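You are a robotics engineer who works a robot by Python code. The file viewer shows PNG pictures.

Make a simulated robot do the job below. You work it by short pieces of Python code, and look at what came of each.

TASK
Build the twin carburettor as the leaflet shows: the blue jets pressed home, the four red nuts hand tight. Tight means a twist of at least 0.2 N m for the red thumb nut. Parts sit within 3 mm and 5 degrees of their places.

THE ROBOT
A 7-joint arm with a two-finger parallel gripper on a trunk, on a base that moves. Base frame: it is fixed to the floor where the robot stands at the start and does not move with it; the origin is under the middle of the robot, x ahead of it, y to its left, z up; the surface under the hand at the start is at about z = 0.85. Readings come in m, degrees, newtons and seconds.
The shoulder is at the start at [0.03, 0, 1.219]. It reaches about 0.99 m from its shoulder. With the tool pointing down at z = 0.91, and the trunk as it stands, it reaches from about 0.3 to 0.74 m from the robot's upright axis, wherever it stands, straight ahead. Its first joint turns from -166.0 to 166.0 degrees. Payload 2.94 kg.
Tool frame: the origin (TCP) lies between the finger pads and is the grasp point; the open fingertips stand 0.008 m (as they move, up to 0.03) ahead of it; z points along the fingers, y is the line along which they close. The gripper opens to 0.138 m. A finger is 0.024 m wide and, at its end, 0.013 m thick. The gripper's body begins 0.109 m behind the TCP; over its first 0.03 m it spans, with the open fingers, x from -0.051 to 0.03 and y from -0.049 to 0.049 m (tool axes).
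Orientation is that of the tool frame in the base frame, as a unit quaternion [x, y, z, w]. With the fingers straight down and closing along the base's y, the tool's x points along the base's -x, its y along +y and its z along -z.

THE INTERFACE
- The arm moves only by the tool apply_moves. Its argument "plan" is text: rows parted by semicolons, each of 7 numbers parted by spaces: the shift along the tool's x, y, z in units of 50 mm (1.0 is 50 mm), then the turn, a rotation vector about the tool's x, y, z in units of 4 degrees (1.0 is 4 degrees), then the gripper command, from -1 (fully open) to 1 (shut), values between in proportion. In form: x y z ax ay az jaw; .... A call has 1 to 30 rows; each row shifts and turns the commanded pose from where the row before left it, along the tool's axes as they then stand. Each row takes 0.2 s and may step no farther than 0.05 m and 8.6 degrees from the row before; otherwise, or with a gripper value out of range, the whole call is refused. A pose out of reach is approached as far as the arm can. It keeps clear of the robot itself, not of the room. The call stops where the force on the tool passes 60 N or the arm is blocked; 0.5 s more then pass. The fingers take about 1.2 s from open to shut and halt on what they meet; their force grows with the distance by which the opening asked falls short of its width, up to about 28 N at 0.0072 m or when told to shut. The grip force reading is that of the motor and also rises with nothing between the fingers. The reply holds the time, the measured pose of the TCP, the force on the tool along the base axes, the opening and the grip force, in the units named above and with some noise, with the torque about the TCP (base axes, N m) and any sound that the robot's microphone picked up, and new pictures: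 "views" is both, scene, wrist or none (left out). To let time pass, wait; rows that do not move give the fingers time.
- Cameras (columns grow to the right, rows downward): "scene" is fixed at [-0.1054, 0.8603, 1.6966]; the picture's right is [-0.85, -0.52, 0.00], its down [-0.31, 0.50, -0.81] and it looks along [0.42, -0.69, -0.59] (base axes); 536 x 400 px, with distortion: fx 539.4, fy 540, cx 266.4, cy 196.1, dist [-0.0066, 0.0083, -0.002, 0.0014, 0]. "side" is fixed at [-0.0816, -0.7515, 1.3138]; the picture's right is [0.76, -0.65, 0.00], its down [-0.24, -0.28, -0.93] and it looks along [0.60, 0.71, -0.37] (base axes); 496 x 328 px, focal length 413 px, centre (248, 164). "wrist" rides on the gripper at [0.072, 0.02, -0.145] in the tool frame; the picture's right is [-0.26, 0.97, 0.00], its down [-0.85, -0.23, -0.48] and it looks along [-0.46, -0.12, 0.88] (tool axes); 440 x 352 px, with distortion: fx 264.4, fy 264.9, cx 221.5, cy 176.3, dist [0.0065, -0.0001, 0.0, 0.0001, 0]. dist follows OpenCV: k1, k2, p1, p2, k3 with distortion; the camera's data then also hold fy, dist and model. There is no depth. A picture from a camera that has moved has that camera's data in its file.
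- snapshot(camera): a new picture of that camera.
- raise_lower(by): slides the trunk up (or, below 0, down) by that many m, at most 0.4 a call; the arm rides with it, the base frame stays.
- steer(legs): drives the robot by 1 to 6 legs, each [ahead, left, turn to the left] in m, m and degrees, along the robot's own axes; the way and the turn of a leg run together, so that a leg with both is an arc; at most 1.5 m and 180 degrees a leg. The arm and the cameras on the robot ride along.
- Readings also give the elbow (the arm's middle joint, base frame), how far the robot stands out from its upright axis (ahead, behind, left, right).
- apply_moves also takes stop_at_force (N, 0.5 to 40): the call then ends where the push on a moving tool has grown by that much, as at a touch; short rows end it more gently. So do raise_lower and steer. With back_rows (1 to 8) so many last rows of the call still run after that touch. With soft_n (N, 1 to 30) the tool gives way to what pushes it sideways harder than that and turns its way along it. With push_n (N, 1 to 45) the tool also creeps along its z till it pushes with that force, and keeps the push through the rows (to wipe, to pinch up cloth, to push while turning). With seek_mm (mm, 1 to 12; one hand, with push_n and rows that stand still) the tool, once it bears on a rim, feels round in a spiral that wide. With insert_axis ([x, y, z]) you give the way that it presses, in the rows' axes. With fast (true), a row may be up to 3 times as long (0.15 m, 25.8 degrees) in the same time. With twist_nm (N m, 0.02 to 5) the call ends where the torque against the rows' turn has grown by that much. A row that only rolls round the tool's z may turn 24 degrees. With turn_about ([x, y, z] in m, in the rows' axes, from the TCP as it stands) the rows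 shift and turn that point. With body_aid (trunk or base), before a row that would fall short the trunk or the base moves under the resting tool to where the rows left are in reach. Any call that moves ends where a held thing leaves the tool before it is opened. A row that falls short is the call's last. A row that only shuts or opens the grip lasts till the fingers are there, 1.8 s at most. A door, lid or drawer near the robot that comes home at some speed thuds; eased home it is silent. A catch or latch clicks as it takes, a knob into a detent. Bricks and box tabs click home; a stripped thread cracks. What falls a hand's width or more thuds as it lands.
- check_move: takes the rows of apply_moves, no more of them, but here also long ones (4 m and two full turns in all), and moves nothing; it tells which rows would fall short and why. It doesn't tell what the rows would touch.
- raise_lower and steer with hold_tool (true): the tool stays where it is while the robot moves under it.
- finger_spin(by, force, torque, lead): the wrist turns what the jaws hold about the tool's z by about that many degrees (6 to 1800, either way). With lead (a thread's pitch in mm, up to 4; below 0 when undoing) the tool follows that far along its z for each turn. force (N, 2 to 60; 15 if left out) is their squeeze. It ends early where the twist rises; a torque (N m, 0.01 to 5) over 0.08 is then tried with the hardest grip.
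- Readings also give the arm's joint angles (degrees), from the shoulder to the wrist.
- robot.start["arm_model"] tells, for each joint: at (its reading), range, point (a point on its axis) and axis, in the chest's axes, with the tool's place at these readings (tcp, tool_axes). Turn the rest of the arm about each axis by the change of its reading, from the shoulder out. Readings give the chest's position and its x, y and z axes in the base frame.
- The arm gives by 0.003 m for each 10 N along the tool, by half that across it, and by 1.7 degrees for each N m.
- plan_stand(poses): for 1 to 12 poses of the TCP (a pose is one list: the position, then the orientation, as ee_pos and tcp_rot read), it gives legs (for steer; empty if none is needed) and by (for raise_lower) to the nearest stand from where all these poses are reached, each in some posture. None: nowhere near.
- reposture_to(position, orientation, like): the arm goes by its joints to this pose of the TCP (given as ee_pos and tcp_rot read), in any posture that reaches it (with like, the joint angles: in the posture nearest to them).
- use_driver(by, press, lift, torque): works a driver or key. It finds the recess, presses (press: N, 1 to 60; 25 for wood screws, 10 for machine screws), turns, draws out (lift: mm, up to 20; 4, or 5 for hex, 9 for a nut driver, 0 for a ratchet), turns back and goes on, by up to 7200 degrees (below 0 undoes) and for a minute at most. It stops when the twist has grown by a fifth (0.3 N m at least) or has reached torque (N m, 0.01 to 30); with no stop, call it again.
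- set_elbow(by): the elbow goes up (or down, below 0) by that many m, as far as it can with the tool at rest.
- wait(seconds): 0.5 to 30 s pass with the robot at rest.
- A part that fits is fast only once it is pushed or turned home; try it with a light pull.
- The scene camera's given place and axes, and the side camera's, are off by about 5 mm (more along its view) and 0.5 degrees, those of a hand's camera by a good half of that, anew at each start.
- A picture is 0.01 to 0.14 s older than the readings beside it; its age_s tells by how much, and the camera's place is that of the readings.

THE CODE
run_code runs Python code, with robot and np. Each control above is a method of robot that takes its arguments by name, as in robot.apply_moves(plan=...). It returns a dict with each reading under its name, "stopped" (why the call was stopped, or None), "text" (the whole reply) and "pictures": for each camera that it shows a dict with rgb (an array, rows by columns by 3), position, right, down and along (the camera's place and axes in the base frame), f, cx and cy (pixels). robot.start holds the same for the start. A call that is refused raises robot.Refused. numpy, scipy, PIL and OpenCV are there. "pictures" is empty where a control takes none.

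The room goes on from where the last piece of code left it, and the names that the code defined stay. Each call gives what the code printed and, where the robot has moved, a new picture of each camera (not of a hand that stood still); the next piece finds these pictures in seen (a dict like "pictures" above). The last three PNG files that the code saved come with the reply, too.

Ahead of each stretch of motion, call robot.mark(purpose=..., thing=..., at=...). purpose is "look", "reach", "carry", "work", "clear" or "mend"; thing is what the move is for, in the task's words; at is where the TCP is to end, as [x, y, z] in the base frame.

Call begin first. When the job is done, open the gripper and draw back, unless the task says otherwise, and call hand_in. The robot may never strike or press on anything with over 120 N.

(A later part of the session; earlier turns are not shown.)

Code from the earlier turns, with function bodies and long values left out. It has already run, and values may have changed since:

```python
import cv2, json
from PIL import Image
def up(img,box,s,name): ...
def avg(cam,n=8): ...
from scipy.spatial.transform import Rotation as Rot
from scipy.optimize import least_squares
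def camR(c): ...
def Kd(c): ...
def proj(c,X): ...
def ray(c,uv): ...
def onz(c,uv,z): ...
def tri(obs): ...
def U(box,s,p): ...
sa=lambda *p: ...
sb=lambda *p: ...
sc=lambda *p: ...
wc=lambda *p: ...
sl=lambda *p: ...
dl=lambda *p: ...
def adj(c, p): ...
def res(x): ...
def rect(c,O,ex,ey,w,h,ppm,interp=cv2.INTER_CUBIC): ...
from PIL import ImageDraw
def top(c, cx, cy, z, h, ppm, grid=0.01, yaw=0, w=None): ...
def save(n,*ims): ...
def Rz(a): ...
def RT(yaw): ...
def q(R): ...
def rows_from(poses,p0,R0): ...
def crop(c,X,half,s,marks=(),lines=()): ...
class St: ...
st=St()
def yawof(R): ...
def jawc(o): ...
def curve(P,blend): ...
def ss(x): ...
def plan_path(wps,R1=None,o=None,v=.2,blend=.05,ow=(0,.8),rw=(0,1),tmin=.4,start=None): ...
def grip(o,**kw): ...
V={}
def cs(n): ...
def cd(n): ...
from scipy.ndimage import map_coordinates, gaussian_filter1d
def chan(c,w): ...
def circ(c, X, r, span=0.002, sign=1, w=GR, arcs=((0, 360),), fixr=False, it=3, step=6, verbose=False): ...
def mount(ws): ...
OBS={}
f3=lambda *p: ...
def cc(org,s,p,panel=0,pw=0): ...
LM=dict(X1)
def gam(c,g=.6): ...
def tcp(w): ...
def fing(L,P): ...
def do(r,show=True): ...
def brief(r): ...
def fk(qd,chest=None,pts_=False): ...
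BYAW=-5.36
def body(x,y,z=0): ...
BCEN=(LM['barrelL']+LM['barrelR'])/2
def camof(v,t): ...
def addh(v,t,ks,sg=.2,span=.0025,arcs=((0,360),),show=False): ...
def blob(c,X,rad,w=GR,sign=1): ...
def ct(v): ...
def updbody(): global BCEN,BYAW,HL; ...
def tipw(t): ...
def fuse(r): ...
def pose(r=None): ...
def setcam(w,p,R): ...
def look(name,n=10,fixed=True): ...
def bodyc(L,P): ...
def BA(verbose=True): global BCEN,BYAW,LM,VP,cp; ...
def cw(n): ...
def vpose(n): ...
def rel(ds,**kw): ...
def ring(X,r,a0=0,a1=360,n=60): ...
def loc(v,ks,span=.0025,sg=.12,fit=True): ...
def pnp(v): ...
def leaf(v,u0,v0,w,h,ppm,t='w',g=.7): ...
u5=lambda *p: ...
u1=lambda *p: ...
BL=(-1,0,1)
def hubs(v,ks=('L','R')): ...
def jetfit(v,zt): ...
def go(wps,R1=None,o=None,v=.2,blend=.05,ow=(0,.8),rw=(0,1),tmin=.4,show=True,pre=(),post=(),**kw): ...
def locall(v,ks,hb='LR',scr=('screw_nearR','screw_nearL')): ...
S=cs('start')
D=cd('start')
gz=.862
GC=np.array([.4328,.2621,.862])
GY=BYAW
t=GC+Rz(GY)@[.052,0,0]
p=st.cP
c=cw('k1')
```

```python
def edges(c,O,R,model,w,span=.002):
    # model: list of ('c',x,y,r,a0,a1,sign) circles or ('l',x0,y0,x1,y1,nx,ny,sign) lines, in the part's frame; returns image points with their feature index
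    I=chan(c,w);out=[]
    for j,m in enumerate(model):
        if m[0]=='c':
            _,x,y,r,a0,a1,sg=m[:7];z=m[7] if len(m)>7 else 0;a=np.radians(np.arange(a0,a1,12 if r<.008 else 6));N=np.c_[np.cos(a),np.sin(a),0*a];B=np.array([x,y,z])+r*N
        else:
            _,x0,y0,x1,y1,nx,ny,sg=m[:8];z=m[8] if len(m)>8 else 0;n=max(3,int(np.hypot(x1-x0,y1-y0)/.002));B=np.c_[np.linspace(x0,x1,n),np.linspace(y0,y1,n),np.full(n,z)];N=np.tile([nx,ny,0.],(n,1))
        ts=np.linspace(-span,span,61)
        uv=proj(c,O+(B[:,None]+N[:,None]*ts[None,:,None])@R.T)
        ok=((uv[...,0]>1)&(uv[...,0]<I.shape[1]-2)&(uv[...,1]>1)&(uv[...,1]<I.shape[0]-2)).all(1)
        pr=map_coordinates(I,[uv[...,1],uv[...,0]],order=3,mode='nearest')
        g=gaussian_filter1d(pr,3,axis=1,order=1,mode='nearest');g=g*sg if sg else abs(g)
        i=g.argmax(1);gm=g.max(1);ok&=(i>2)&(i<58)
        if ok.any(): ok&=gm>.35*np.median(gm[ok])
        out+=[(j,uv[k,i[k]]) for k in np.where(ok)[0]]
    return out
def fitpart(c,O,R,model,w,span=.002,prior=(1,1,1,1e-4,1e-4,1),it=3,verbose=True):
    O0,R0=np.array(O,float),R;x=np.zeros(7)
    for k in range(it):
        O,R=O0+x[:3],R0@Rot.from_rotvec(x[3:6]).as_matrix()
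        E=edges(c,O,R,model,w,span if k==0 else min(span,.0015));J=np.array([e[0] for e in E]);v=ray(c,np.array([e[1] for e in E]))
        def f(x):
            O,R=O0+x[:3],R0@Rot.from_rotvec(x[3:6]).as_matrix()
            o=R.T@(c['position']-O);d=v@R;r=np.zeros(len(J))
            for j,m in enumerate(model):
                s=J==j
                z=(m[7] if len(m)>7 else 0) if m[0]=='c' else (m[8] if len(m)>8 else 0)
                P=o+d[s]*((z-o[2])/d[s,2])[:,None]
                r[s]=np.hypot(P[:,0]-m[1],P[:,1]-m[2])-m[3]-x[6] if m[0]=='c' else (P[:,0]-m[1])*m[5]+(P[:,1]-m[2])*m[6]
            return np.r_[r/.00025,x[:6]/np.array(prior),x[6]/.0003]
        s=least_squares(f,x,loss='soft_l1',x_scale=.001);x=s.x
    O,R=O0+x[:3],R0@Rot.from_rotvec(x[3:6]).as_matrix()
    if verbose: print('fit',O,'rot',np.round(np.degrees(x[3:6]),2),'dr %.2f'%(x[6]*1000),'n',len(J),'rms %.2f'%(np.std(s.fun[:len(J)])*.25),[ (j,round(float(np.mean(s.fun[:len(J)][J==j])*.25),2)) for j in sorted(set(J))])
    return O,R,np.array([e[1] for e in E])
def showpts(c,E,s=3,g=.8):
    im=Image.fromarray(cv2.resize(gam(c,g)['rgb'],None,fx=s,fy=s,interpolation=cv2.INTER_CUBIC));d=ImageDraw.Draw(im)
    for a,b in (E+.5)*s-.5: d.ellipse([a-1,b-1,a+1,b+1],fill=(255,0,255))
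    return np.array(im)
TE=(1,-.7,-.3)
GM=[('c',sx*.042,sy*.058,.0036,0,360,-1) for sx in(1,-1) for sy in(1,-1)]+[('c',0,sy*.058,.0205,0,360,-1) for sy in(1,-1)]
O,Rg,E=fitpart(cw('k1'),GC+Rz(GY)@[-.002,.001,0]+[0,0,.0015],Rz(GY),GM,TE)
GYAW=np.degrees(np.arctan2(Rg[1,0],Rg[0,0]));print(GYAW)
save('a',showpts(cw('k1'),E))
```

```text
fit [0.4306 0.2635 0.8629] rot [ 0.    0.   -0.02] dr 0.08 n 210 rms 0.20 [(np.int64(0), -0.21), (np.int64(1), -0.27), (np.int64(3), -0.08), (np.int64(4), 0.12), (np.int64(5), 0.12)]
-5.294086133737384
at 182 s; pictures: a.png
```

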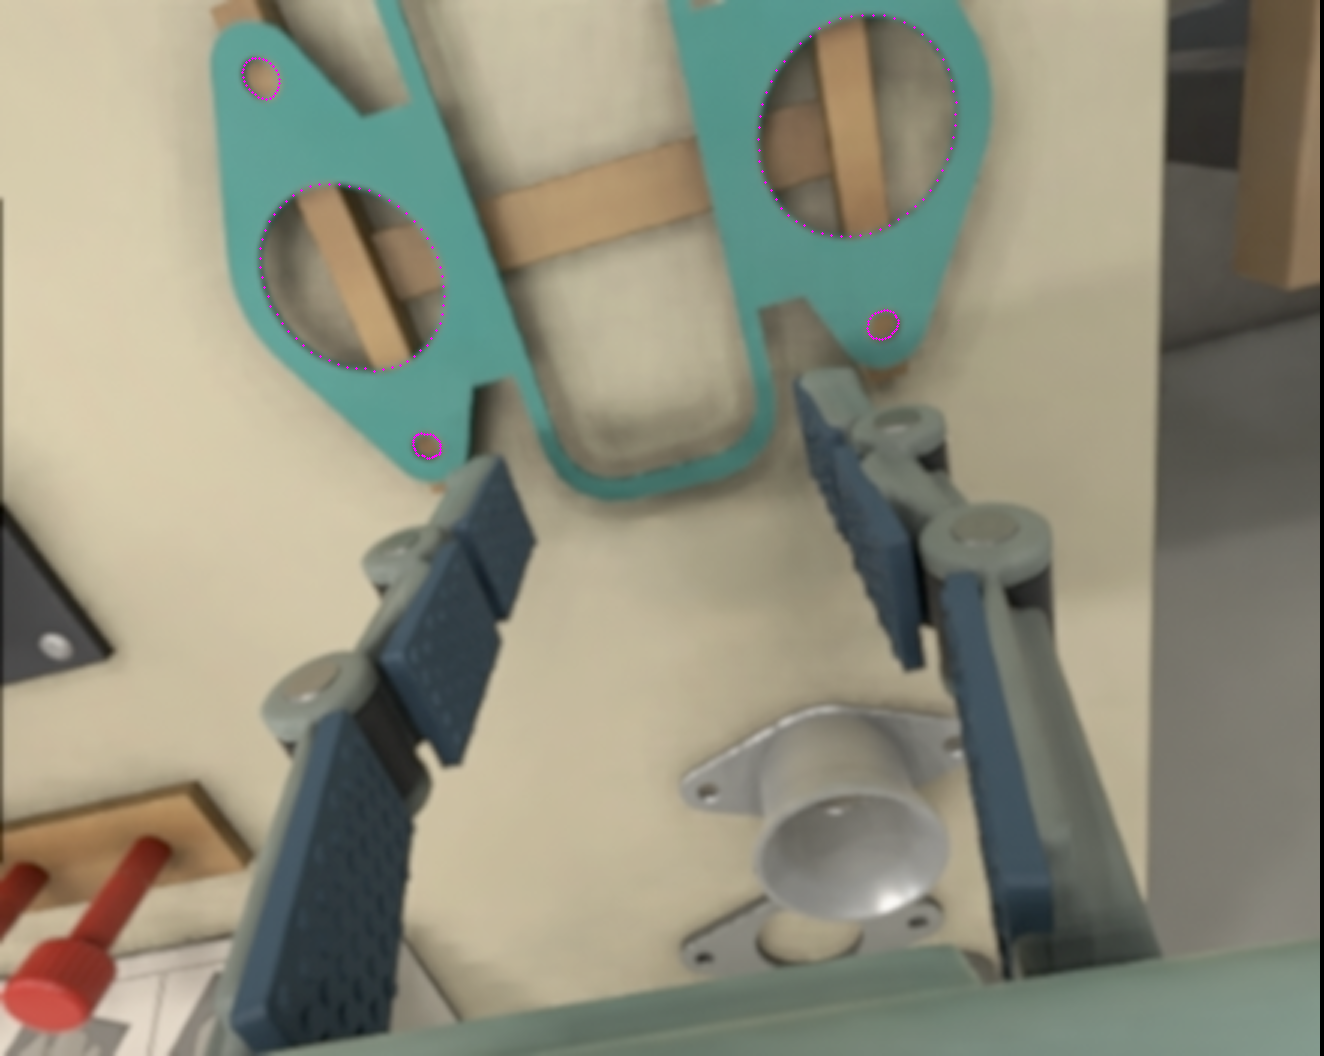

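```python
GO=O.copy()
p,R=vpose('k1');tt=GO+Rz(GYAW)@[.0525,0,0];tt[2]=.8853
d=tt-(p+[R[0,2]*.028,R[1,2]*.028,0]);print(d)
r=rel([[d[0],d[1]*.8,-.008],[d[0],d[1]*.8,d[2]]],v=.025,blend=.004,stop_at_force=4)
look('k2');c=cw('k2')
O,Rg,E=fitpart(c,GO,Rz(GYAW),GM,TE)
p,R=vpose('k2');print('gasket in tool',R.T@(O-p))
save('a',showpts(c,E))
```

```text
[-0.0014  0.0003 -0.0252]
t184.3 p [0.4817 0.2576 0.8856] (ee[-0.   0.4  1.3]) yaw -5.25 lean [ 0.04 -0.29] F [0.1, -0.4, 0.4] T [0.0, 0.02, 0.0] open 0.066 ff 0.0 | stopped: None
   meas-cmd [-1.5  0.   0.8] [-0.29 -0.04  0.02]
fit [0.4309 0.2625 0.8632] rot [ 0.   -0.   -0.19] dr 0.07 n 210 rms 0.21 [(np.int64(0), -0.21), (np.int64(1), -0.32), (np.int64(3), -0.1), (np.int64(4), 0.12), (np.int64(5), 0.13)]
gasket in tool [0.0511 0.0003 0.0223]
at 184 s; pictures: scene, wrist, side, a.png
```

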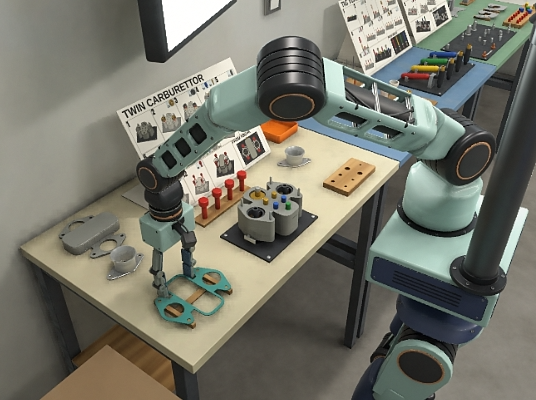

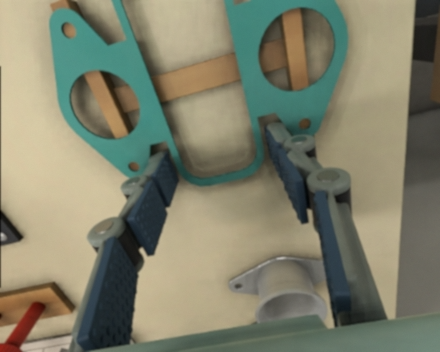

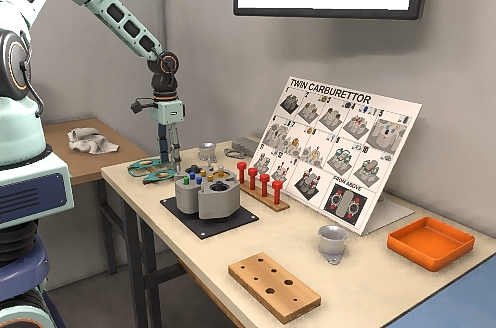

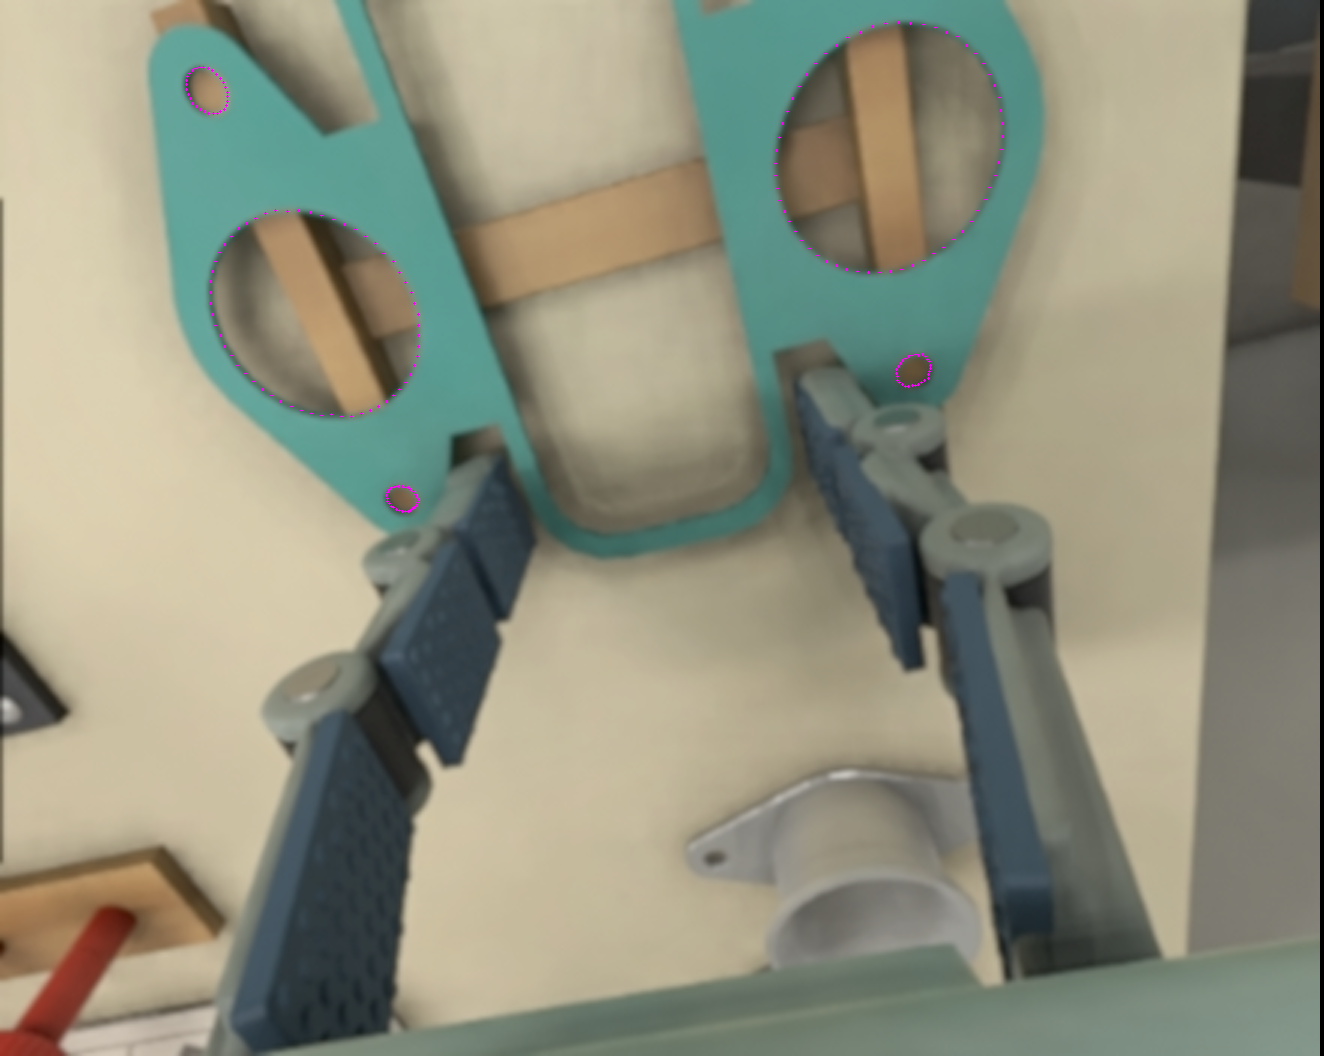

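```python
grip(.052)
tgB=body(.051,0,0)
robot.mark(purpose='carry',thing='gasket onto the studs',at=[tgB[0],tgB[1],.964])
rel([[0,0,.025]],v=.06)
look('k3');c=ct('k3')
RG0=np.diag([-1.,1,-1])
Ot,Rt,E=fitpart(c,[.0511,0,.0223],RG0,GM,TE,span=.004,prior=(.003,.001,.001,.02,.1,.02))
save('a',showpts(c,E));save('b',crop(cd('k3'),GO+[0,0,.02],36,10),crop(cs('k3'),GO+[0,0,.02],45,8))
```

```text
t185.4 p [0.4818 0.2576 0.8856] (ee[-0.   0.4  1.3]) yaw -5.24 lean [-0.03 -0.28] F [0.0, 0.1, 0.0] T [-0.03, 0.01, 0.01] open 0.0596 ff 27.0 | stopped: None
   > mean force: [0.08, -0.36, 0.16]
t186.5 p [0.4823 0.2569 0.9102] (ee[-0.4  1.8  0.3]) yaw -5.27 lean [ 0.01 -0.32] F [0.5, 0.5, 0.9] T [0.02, -0.03, -0.01] open 0.0596 ff 27.5 | stopped: None
   meas-cmd [-0.9 -0.7  0.4] [-0.32 -0.01 -0.01]
fit [0.0514 0.0003 0.0223] rot [ 0.28 -0.2  -0.19] dr 0.13 n 210 rms 0.23 [(np.int64(0), -0.45), (np.int64(1), -0.09), (np.int64(3), -0.0), (np.int64(4), 0.06), (np.int64(5), 0.12)]
at 187 s; pictures: scene, wrist, side, a.png, b.png
```

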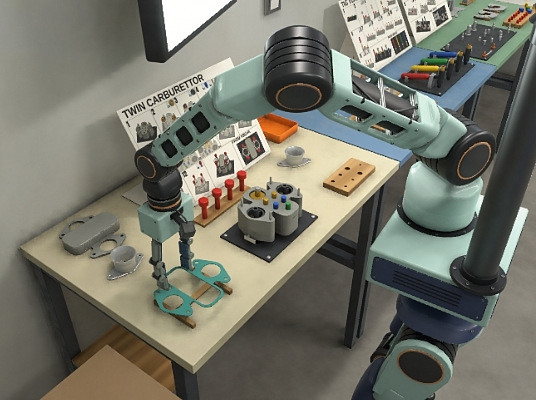

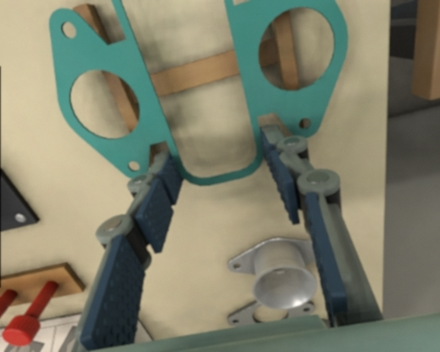

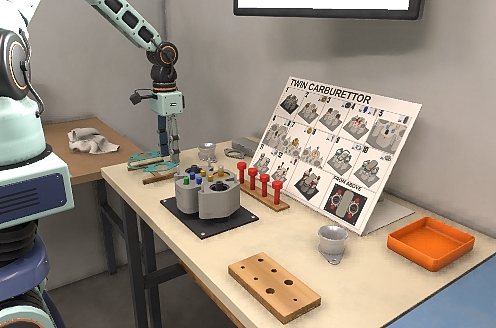

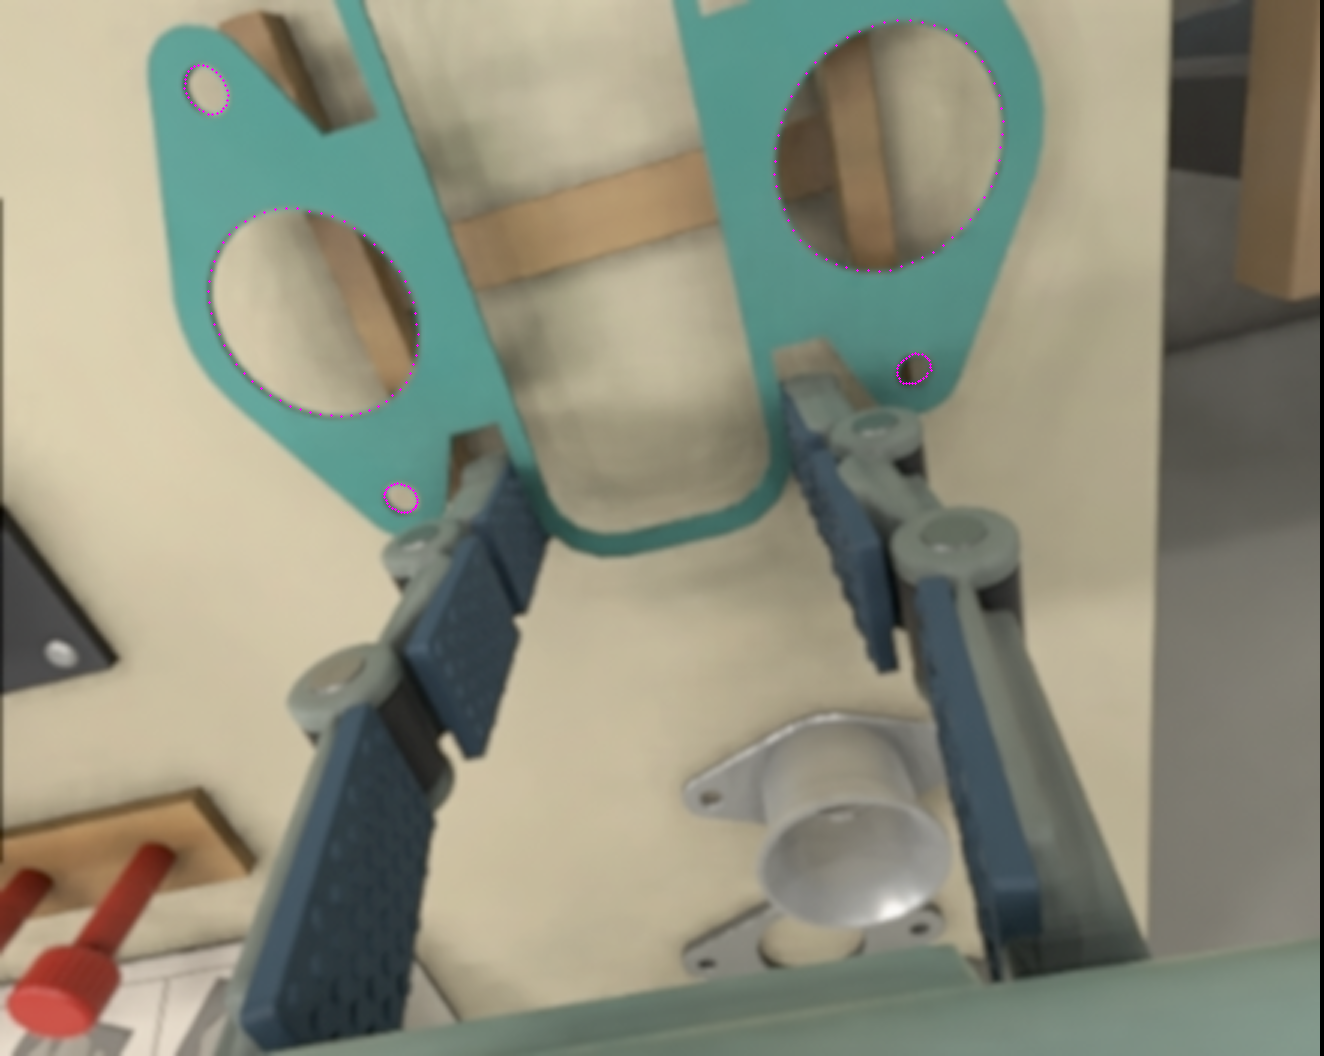

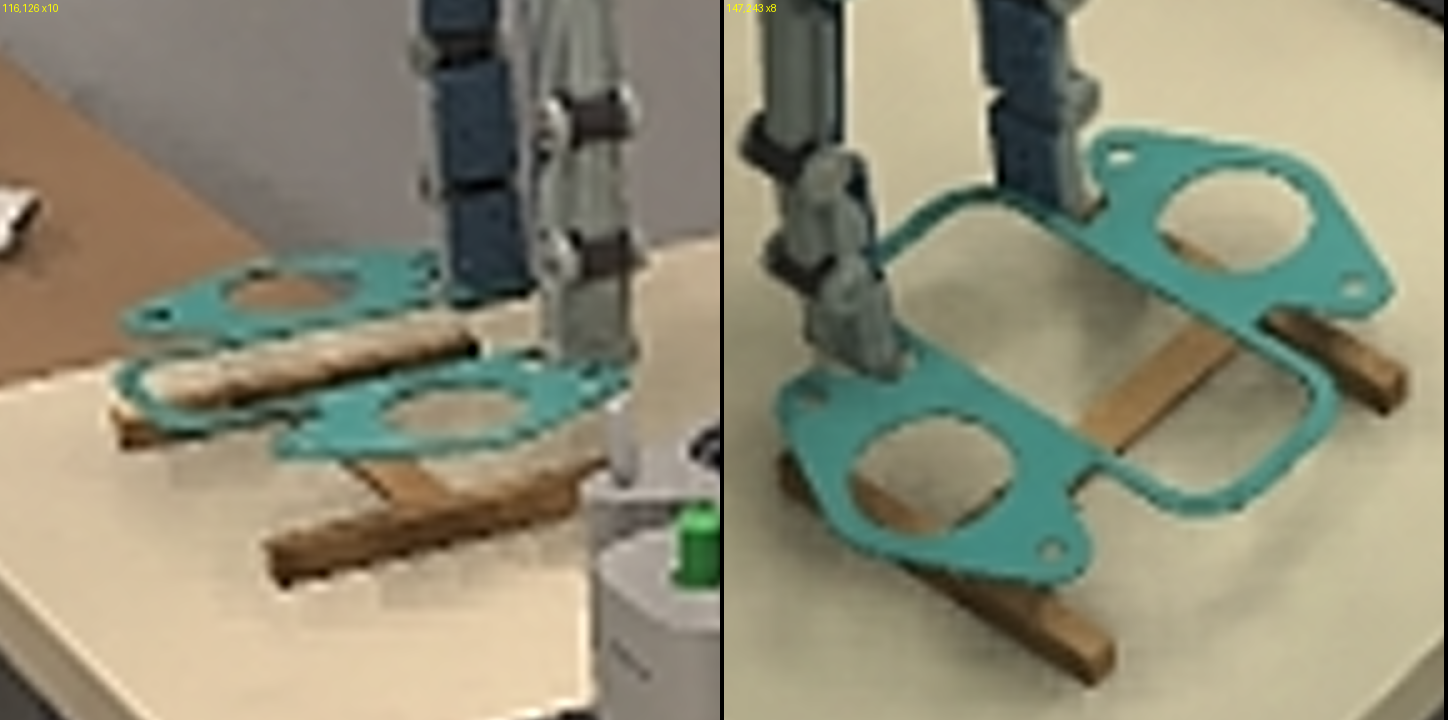

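```python
yaw=BYAW+.19
tg=BCEN+[0,0,.0275+.0025]-RT(yaw)@Ot;p=st.cP;print(tg)
go([[p[0],p[1],1.01],[tg[0],tg[1],1.01],tg],yaw,v=.16,blend=[.06,.02])
look('k4')
Ot,Rt,E=fitpart(ct('k4'),Ot,RG0,GM,TE,span=.002,prior=(.003,.001,.001,.02,.1,.02))
c=cw('k4')
save('a',crop(gam(c,.8),(220,130),200,4,[body(sx*.042,sy*.058,.022) for sx in(1,-1) for sy in(1,-1)]+[LM['hubL'],LM['hubR']])[270:1200])
```

```text
[ 0.466  -0.0317  0.9857]
t190.4 p [ 0.465  -0.0318  0.986 ] (ee[-0.8 -0.4  1.3]) yaw -5.23 lean [-0.01 -0.23] F [-0.6, -0.1, -0.2] T [0.02, 0.01, 0.01] open 0.0596 ff 27.1 | stopped: None
   meas-cmd [-1.  -0.1  0.3] [-0.23  0.01 -0.15]
fit [0.0513 0.0002 0.0222] rot [ 0.29  0.04 -0.2 ] dr 0.11 n 210 rms 0.17 [(np.int64(0), -0.15), (np.int64(1), 0.01), (np.int64(3), -0.0), (np.int64(4), 0.01), (np.int64(5), 0.03)]
at 190 s; pictures: scene, wrist, side, a.png
```

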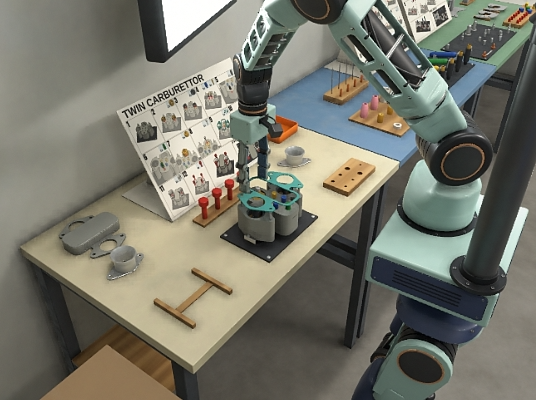

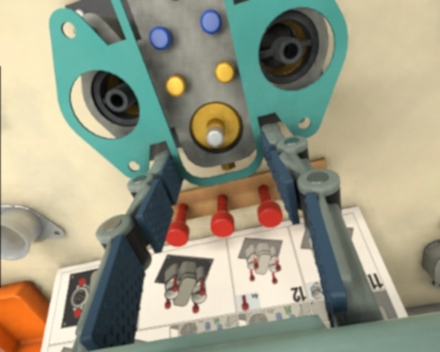

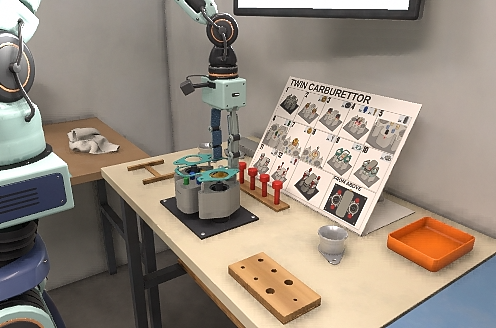

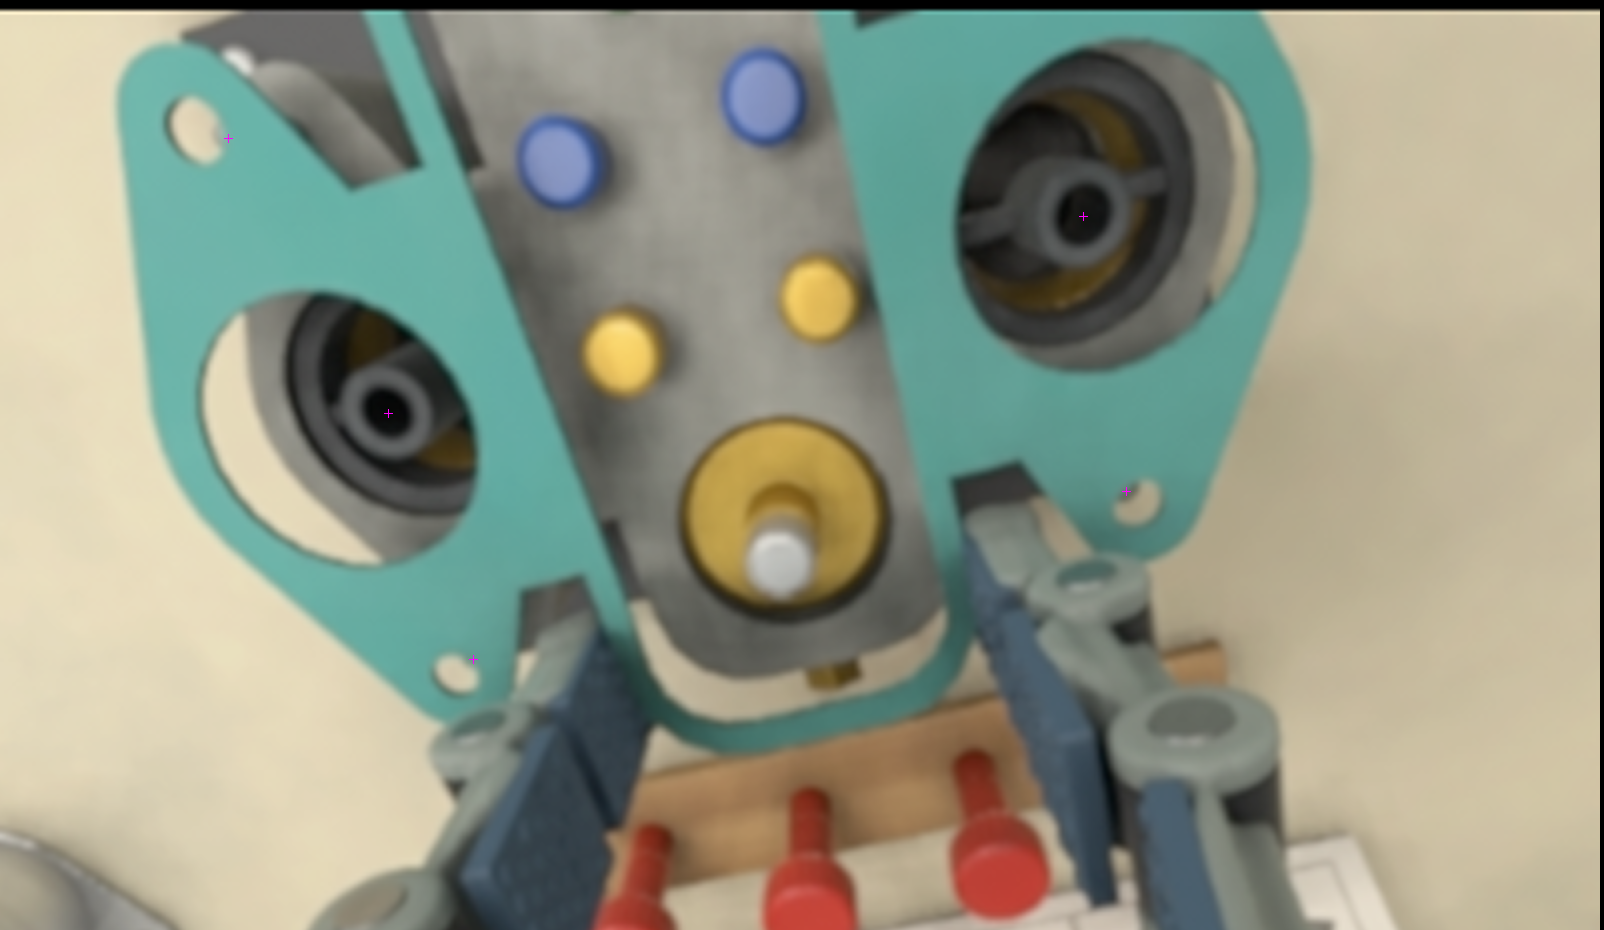

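```python
def jettops(v):
    c=cw(v)
    for k in('jetL','jetR'):
        X0=LM[k]+[0,0,.0135];LM['top'+k]=X0
        # silhouette on the side away from the camera
        a=np.degrees(np.arctan2(*(X0-c['position'])[[1,0]]))
        X,r_,E=circ(c,X0,.006,.0015,-1,BL,arcs=((a-100,a+100),))
        print(k,'d %.2f'%(r_*2000),np.round((X-X0)[:2]*1000,2),end=' | ');OBS[('top'+k,v,'w')]=(proj(c,X),.4)
    print()
jettops('n3');jettops('k4');hubs('k4')
c=cw('k4');X,r_,E=circ(c,LM['bowl'],.0202,.0012,1,verbose=True,arcs=((-80,80),),fixr=True);OBS[('bowl','k4','w')]=(proj(c,X),.4)
p,R=pnp('k4')
def studerr(p,R,Ot,Rt,zh=0):
    for sx in(1,-1):
        for sy in(1,-1):
            h=p+R@(Ot+Rt@[sx*.042,sy*.058,zh]);print((sx,sy),np.round((h-body(sx*.042,sy*.058,0))*1000,2),end='  ')
    Rw=R@Rt;print('\ncentre',np.round((p+R@(Ot+Rt@[0,0,zh])-BCEN)*1000,2),'yaw err %.2f'%(np.degrees(np.arctan2(Rw[1,0],Rw[0,0]))-BYAW),'tilt',np.round(np.degrees(Rw[:2,2]),2))
studerr(p,R,Ot,Rt)
```

```text
jetL d 12.32 [-0.21  0.1 ] | jetR d 12.12 [-0.14 -0.11] | 
jetL d 12.25 [-0.49 -0.18] | jetR d 12.22 [-0.53 -0.07] | 
hubL d 8.67 [-0.4 -0. ] 60  | hubR d 8.39 [-0.3 -0.1] 60  | 
circ [ 0.4544 -0.0306  0.9334] d 40.40 n 27 rms 0.07
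pnp cost 0.8 tcp [ 0.4654 -0.0318  0.9859] vis-read [ 0.37  0.04 -0.13] vis-cmd [-0.64 -0.06  0.18] lean [ 0.02 -0.22]
(1, 1) [-0.39 -0.18 30.32]  (1, -1) [-0.76 -0.15 30.18]  (-1, 1) [-0.37  0.09 30.32]  (-1, -1) [-0.73  0.12 30.17]  
centre [-0.56 -0.03 30.25] yaw err -0.18 tilt [-0.01 -0.07]
at 190 s; pictures: none, as the robot has not moved
```

```python
yaw+=.15
r=go([st.cP+[.0006,0,-.003],st.cP+[.0006,0,-.0228]],yaw,v=.02,blend=.002,rw=(0,.2),stop_at_force=4)
look('k5')
Ot2,Rt2,E=fitpart(ct('k5'),Ot,RG0,[m for m in GM if m[3]>.01],TE,span=.002,prior=(.003,.001,.001,.02,.1,.02))
save('a',crop(gam(cw('k5'),.8),(220,130),200,4)[270:1200])
```

```text
t192.7 p [ 0.4653 -0.0318  0.9636] (ee[0.  0.3 0.7]) yaw -4.87 lean [-0.08 -0.29] F [0.5, -0.2, 0.5] T [0.03, -0.01, -0.03] open 0.0596 ff 27.5 | stopped: None
   meas-cmd [-1.3 -0.1  0.7] [-0.29  0.08  0.06]
fit [0.0512 0.0002 0.0221] rot [ 0.52  0.91 -0.19] dr 0.10 n 120 rms 0.11 [(np.int64(0), -0.0), (np.int64(1), 0.0)]
at 193 s; pictures: scene, wrist, side, a.png
```

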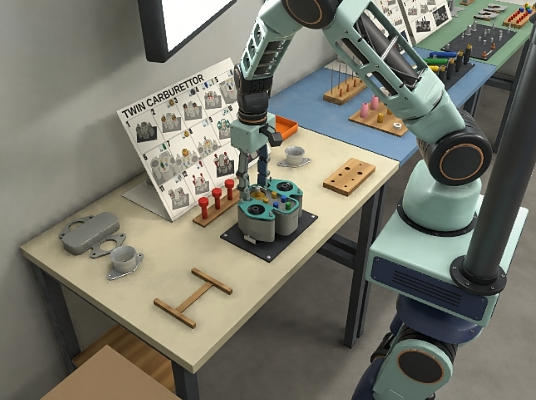

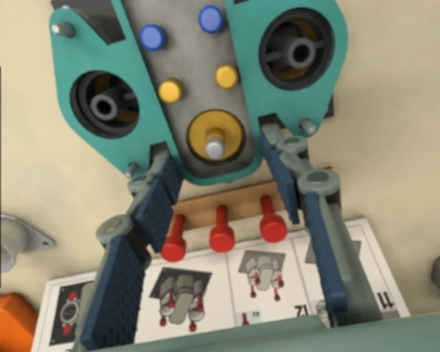

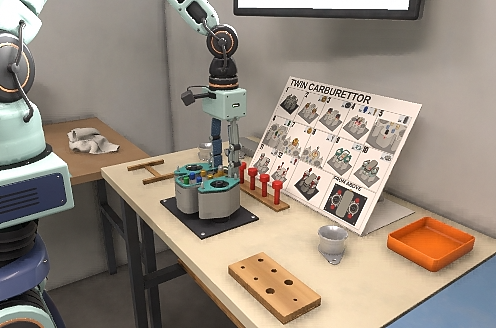

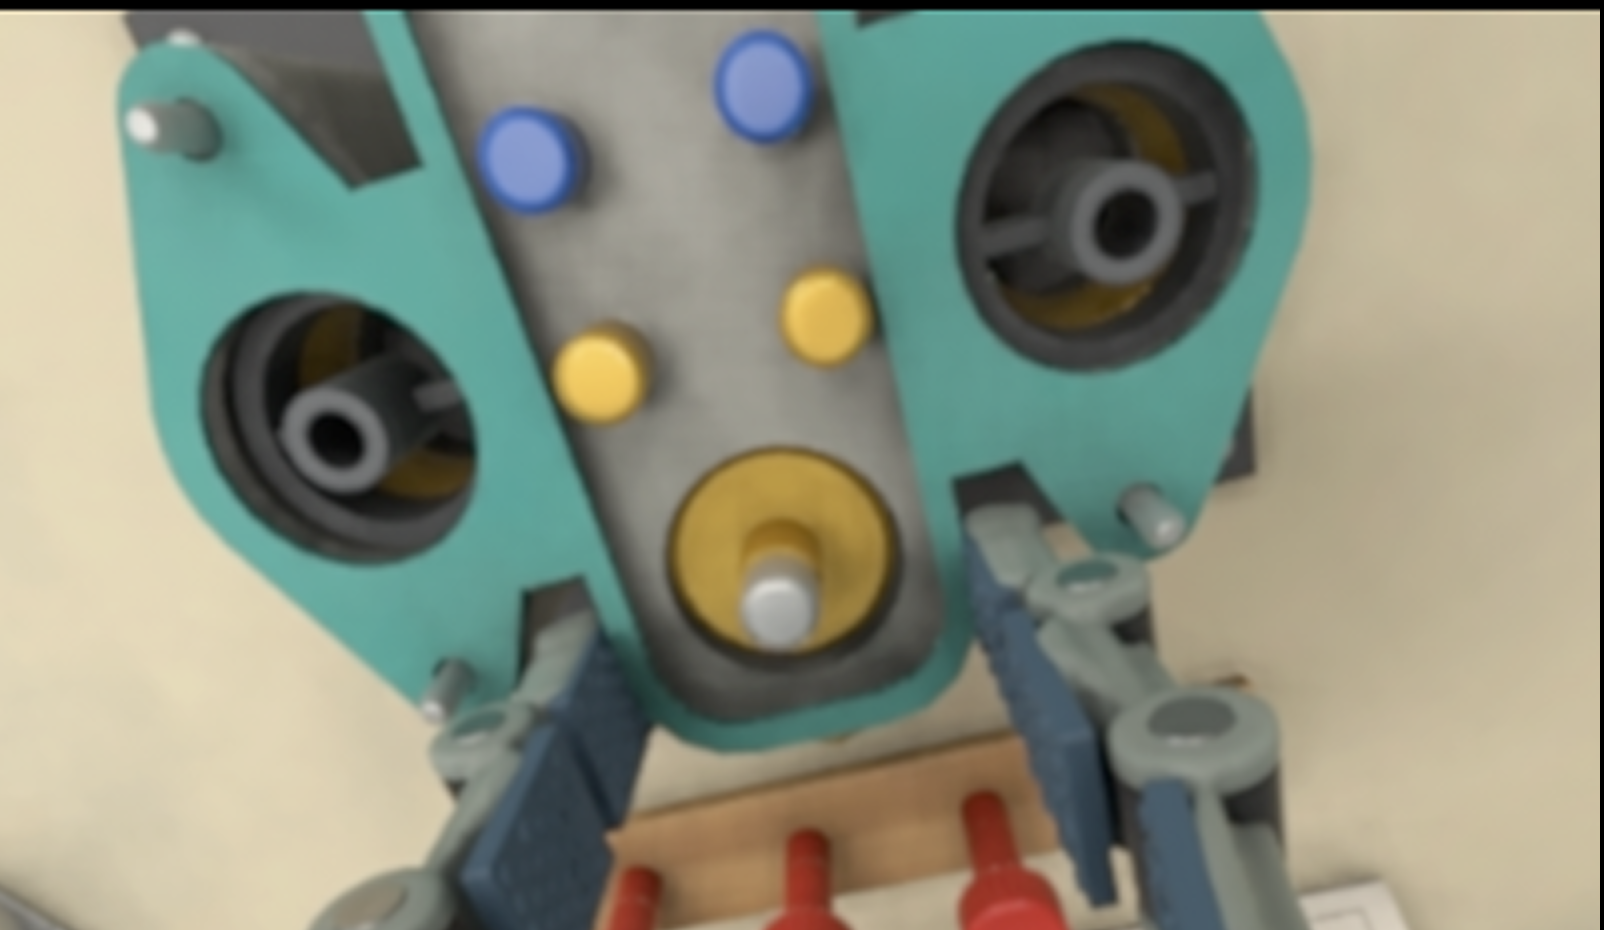

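```python
robot.mark(purpose='clear',thing='gasket',at=list(st.cP))
grip(.065)
look('k6')
p=st.cP
robot.mark(purpose='reach',thing='cover',at=[.764,.226,.892])
go([[p[0],p[1],1.02],[.47,.105,1.0]],BYAW-70,.074,blend=.035,rw=(.25,1),ow=(.35,.9))
look('k7')
save('a',crop(cd('k7'),BCEN,40,10),crop(cs('k7'),BCEN,44,9))
print(st.r['joint angles'],st.r['elbow'])
c=cs('start');save('b',top(c,.764,.226,.876,.1,4000,w=.1,yaw=BYAW),top(c,.764,.226,.855,.1,4000,w=.1,yaw=BYAW))
```

```text
t193.3 p [ 0.4653 -0.0317  0.9635] (ee[0.  0.2 0.7]) yaw -4.86 lean [-0.08 -0.3 ] F [0.1, 0.1, 0.4] T [-0.03, -0.02, 0.01] open 0.0646 ff 0.1 | stopped: None
   > mean force: [-0.04, 0.19, -0.13]
t197.8 p [0.4692 0.1048 1.0012] (ee[-0.   0.2  0.3]) yaw -75.22 lean [ 0.15 -0.24] F [0.0, -0.4, -0.4] T [-0.03, 0.02, -0.02] open 0.0736 ff 0.0 | stopped: None
   meas-cmd [-0.8 -0.2  1.2] [-0.24 -0.15  0.05]
[-60.6, 47.1, -62.7, 111.9, 52.0, 55.3, 47.1] [0.1909, 0.223, 1.4531]
at 198 s; pictures: scene, wrist, side, a.png, b.png
```

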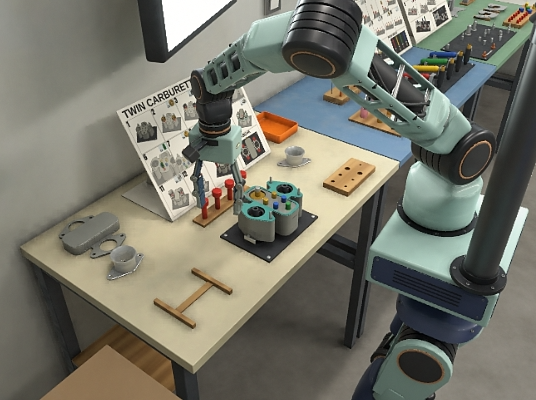

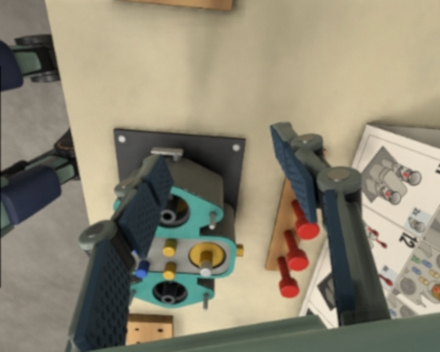

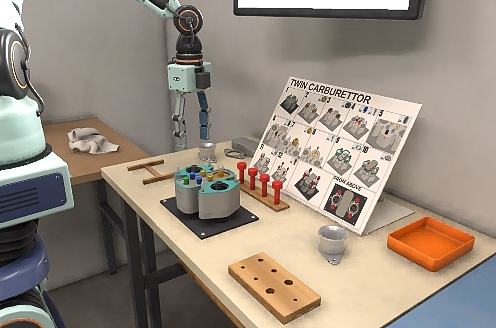

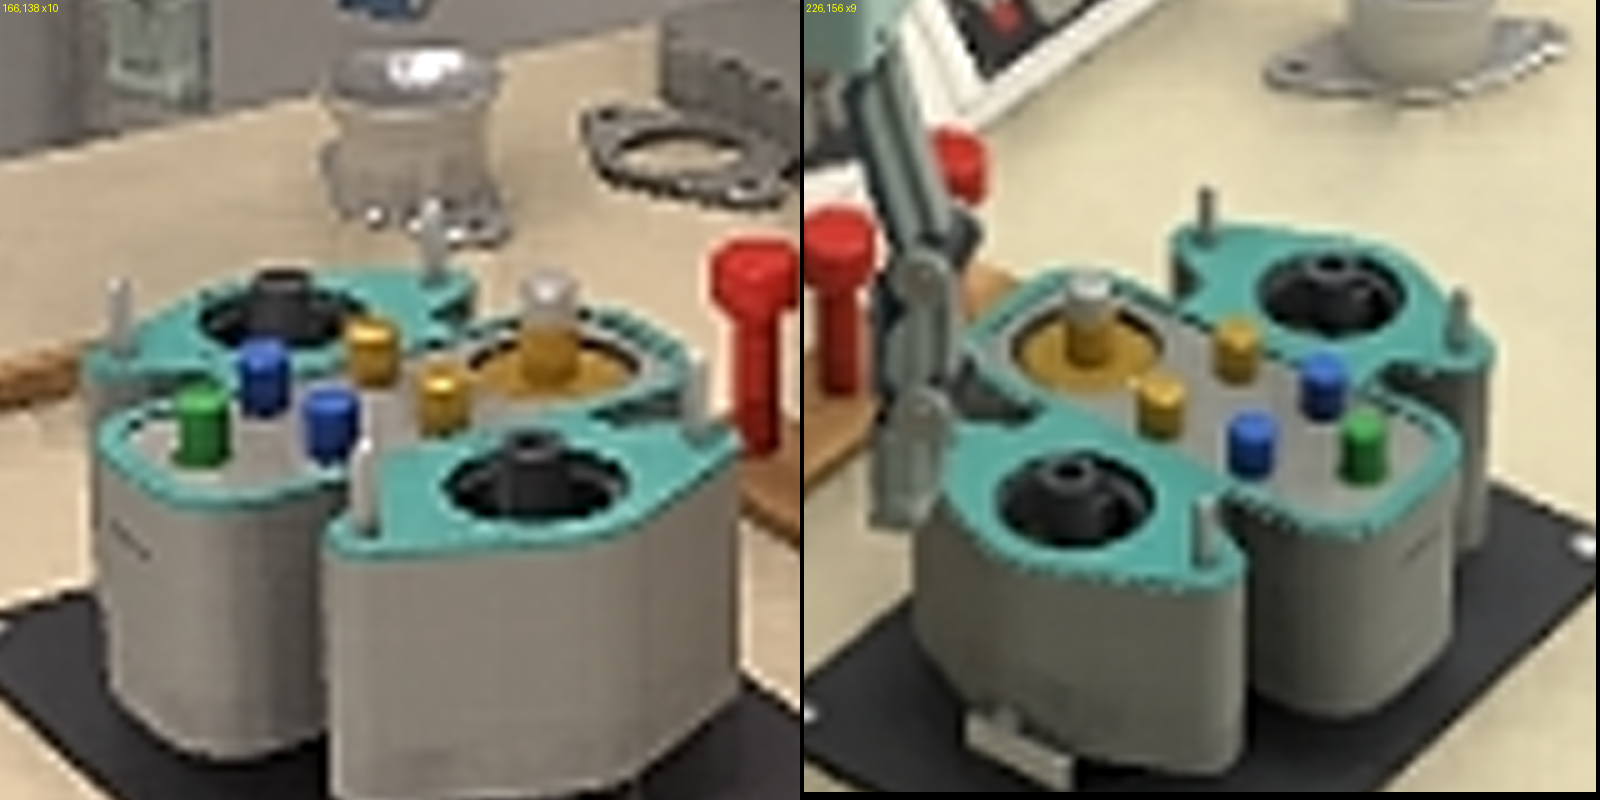

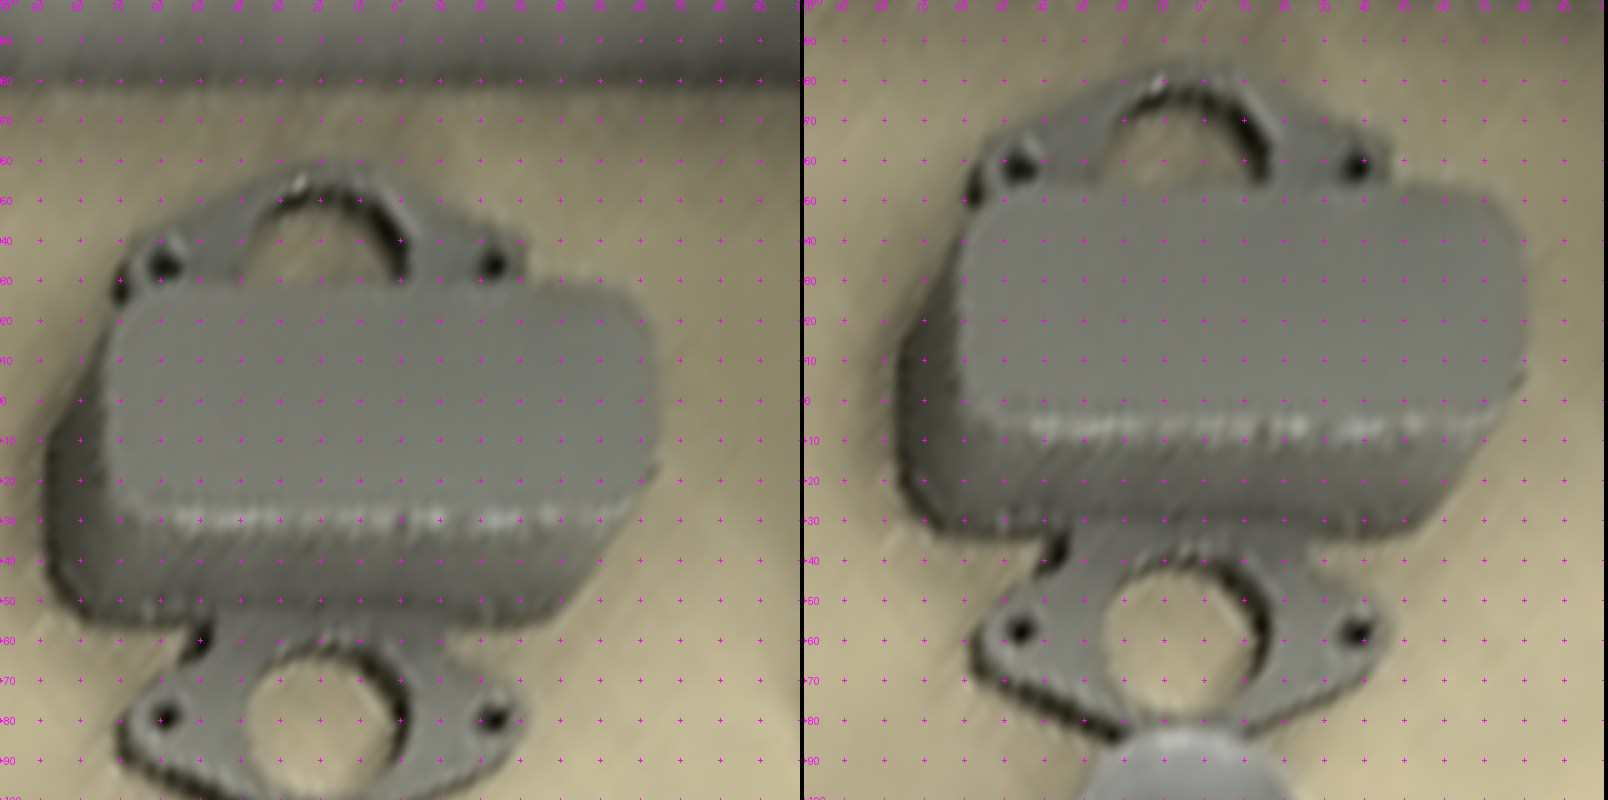

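```python
b0=np.array(st.r['robot x, y, heading']);p0_,R0_=pose()
r=do(robot.steer(legs=[[.08,.12,0]]))
print(r['text'])
b1=np.array(r['robot x, y, heading']);dh=b1[2]-b0[2]
st.cP=np.r_[b1[:2],0]+Rz(dh)@(st.cP-np.r_[b0[:2],0]);st.cR=Rz(dh)@st.cR
print('meas-cmd',(pose()[0]-st.cP)*1000,yawof(pose()[1]),yawof(st.cR))
look('c0');c=cw('c0')
CO=np.array([.7644,.2298,.876])
print(robot.check_move(plan=rows_from([(np.array([.7644,.2298,.96]),RT(BYAW-90),0),(np.array([.7644,.2298,.888]),RT(BYAW-90),0),(np.array([.55,.22,1.0]),RT(BYAW-45),0),(BCEN+[0,0,.07],RT(BYAW),0),(body(-.042,.058,.09),RT(BYAW),0),(body(-.042,.058,.06),RT(BYAW),0),(np.array([.508,-.323,.91]),RT(-40),0)],st.cP,st.cR))['text'])
save('a',crop(c,(220,176),220,3,[LM[k] for k in('screw_farR','screw_nearL','nut1','nut2','nut3','nut4','hubL','hubR','trumpL')]))
```

```text
t199.7 p [0.5488 0.2236 0.9993] (ee[ 0.3 -0.  -0.3]) yaw -75.29 lean [ 0.17 -0.27] F [-0.1, -0.5, 0.2] T [-0.01, 0.0, -0.01] open 0.0736 ff 0.0 | stopped: None
time_s: 199.7
ee_pos: [0.5491, 0.2236, 0.999]
tcp_rot: [0.611, 0.792, -0.001, 0.002]
force: [-0.1, -0.5, 0.2]
torque: [-0.01, 0.0, -0.01]
opening: 0.0736
finger_force: 0.0
joint angles: [-60.6, 47.1, -62.6, 112.0, 52.1, 55.3, 47.0]
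elbow: [0.2764, 0.3417, 1.4517]
trunk travel left (down, up): [-0.44, 0.014]
robot x, y, heading: [0.0833, 0.1178, 0.1]
stands out: [0.528, 0.283, 0.299, 0.283]
chest position: [0.0796, 0.1188, 1.2188]
chest axes: [[1.0, -0.0017, -0.0002], [0.0017, 1.0, -0.0002], [0.0002, 0.0002, 1.0]]
meas-cmd [-9.104  -0.8209 -0.6529] -75.28815547140078 -75.16919365269997
every row is in reach
at 200 s; pictures: scene, wrist, side, a.png
```

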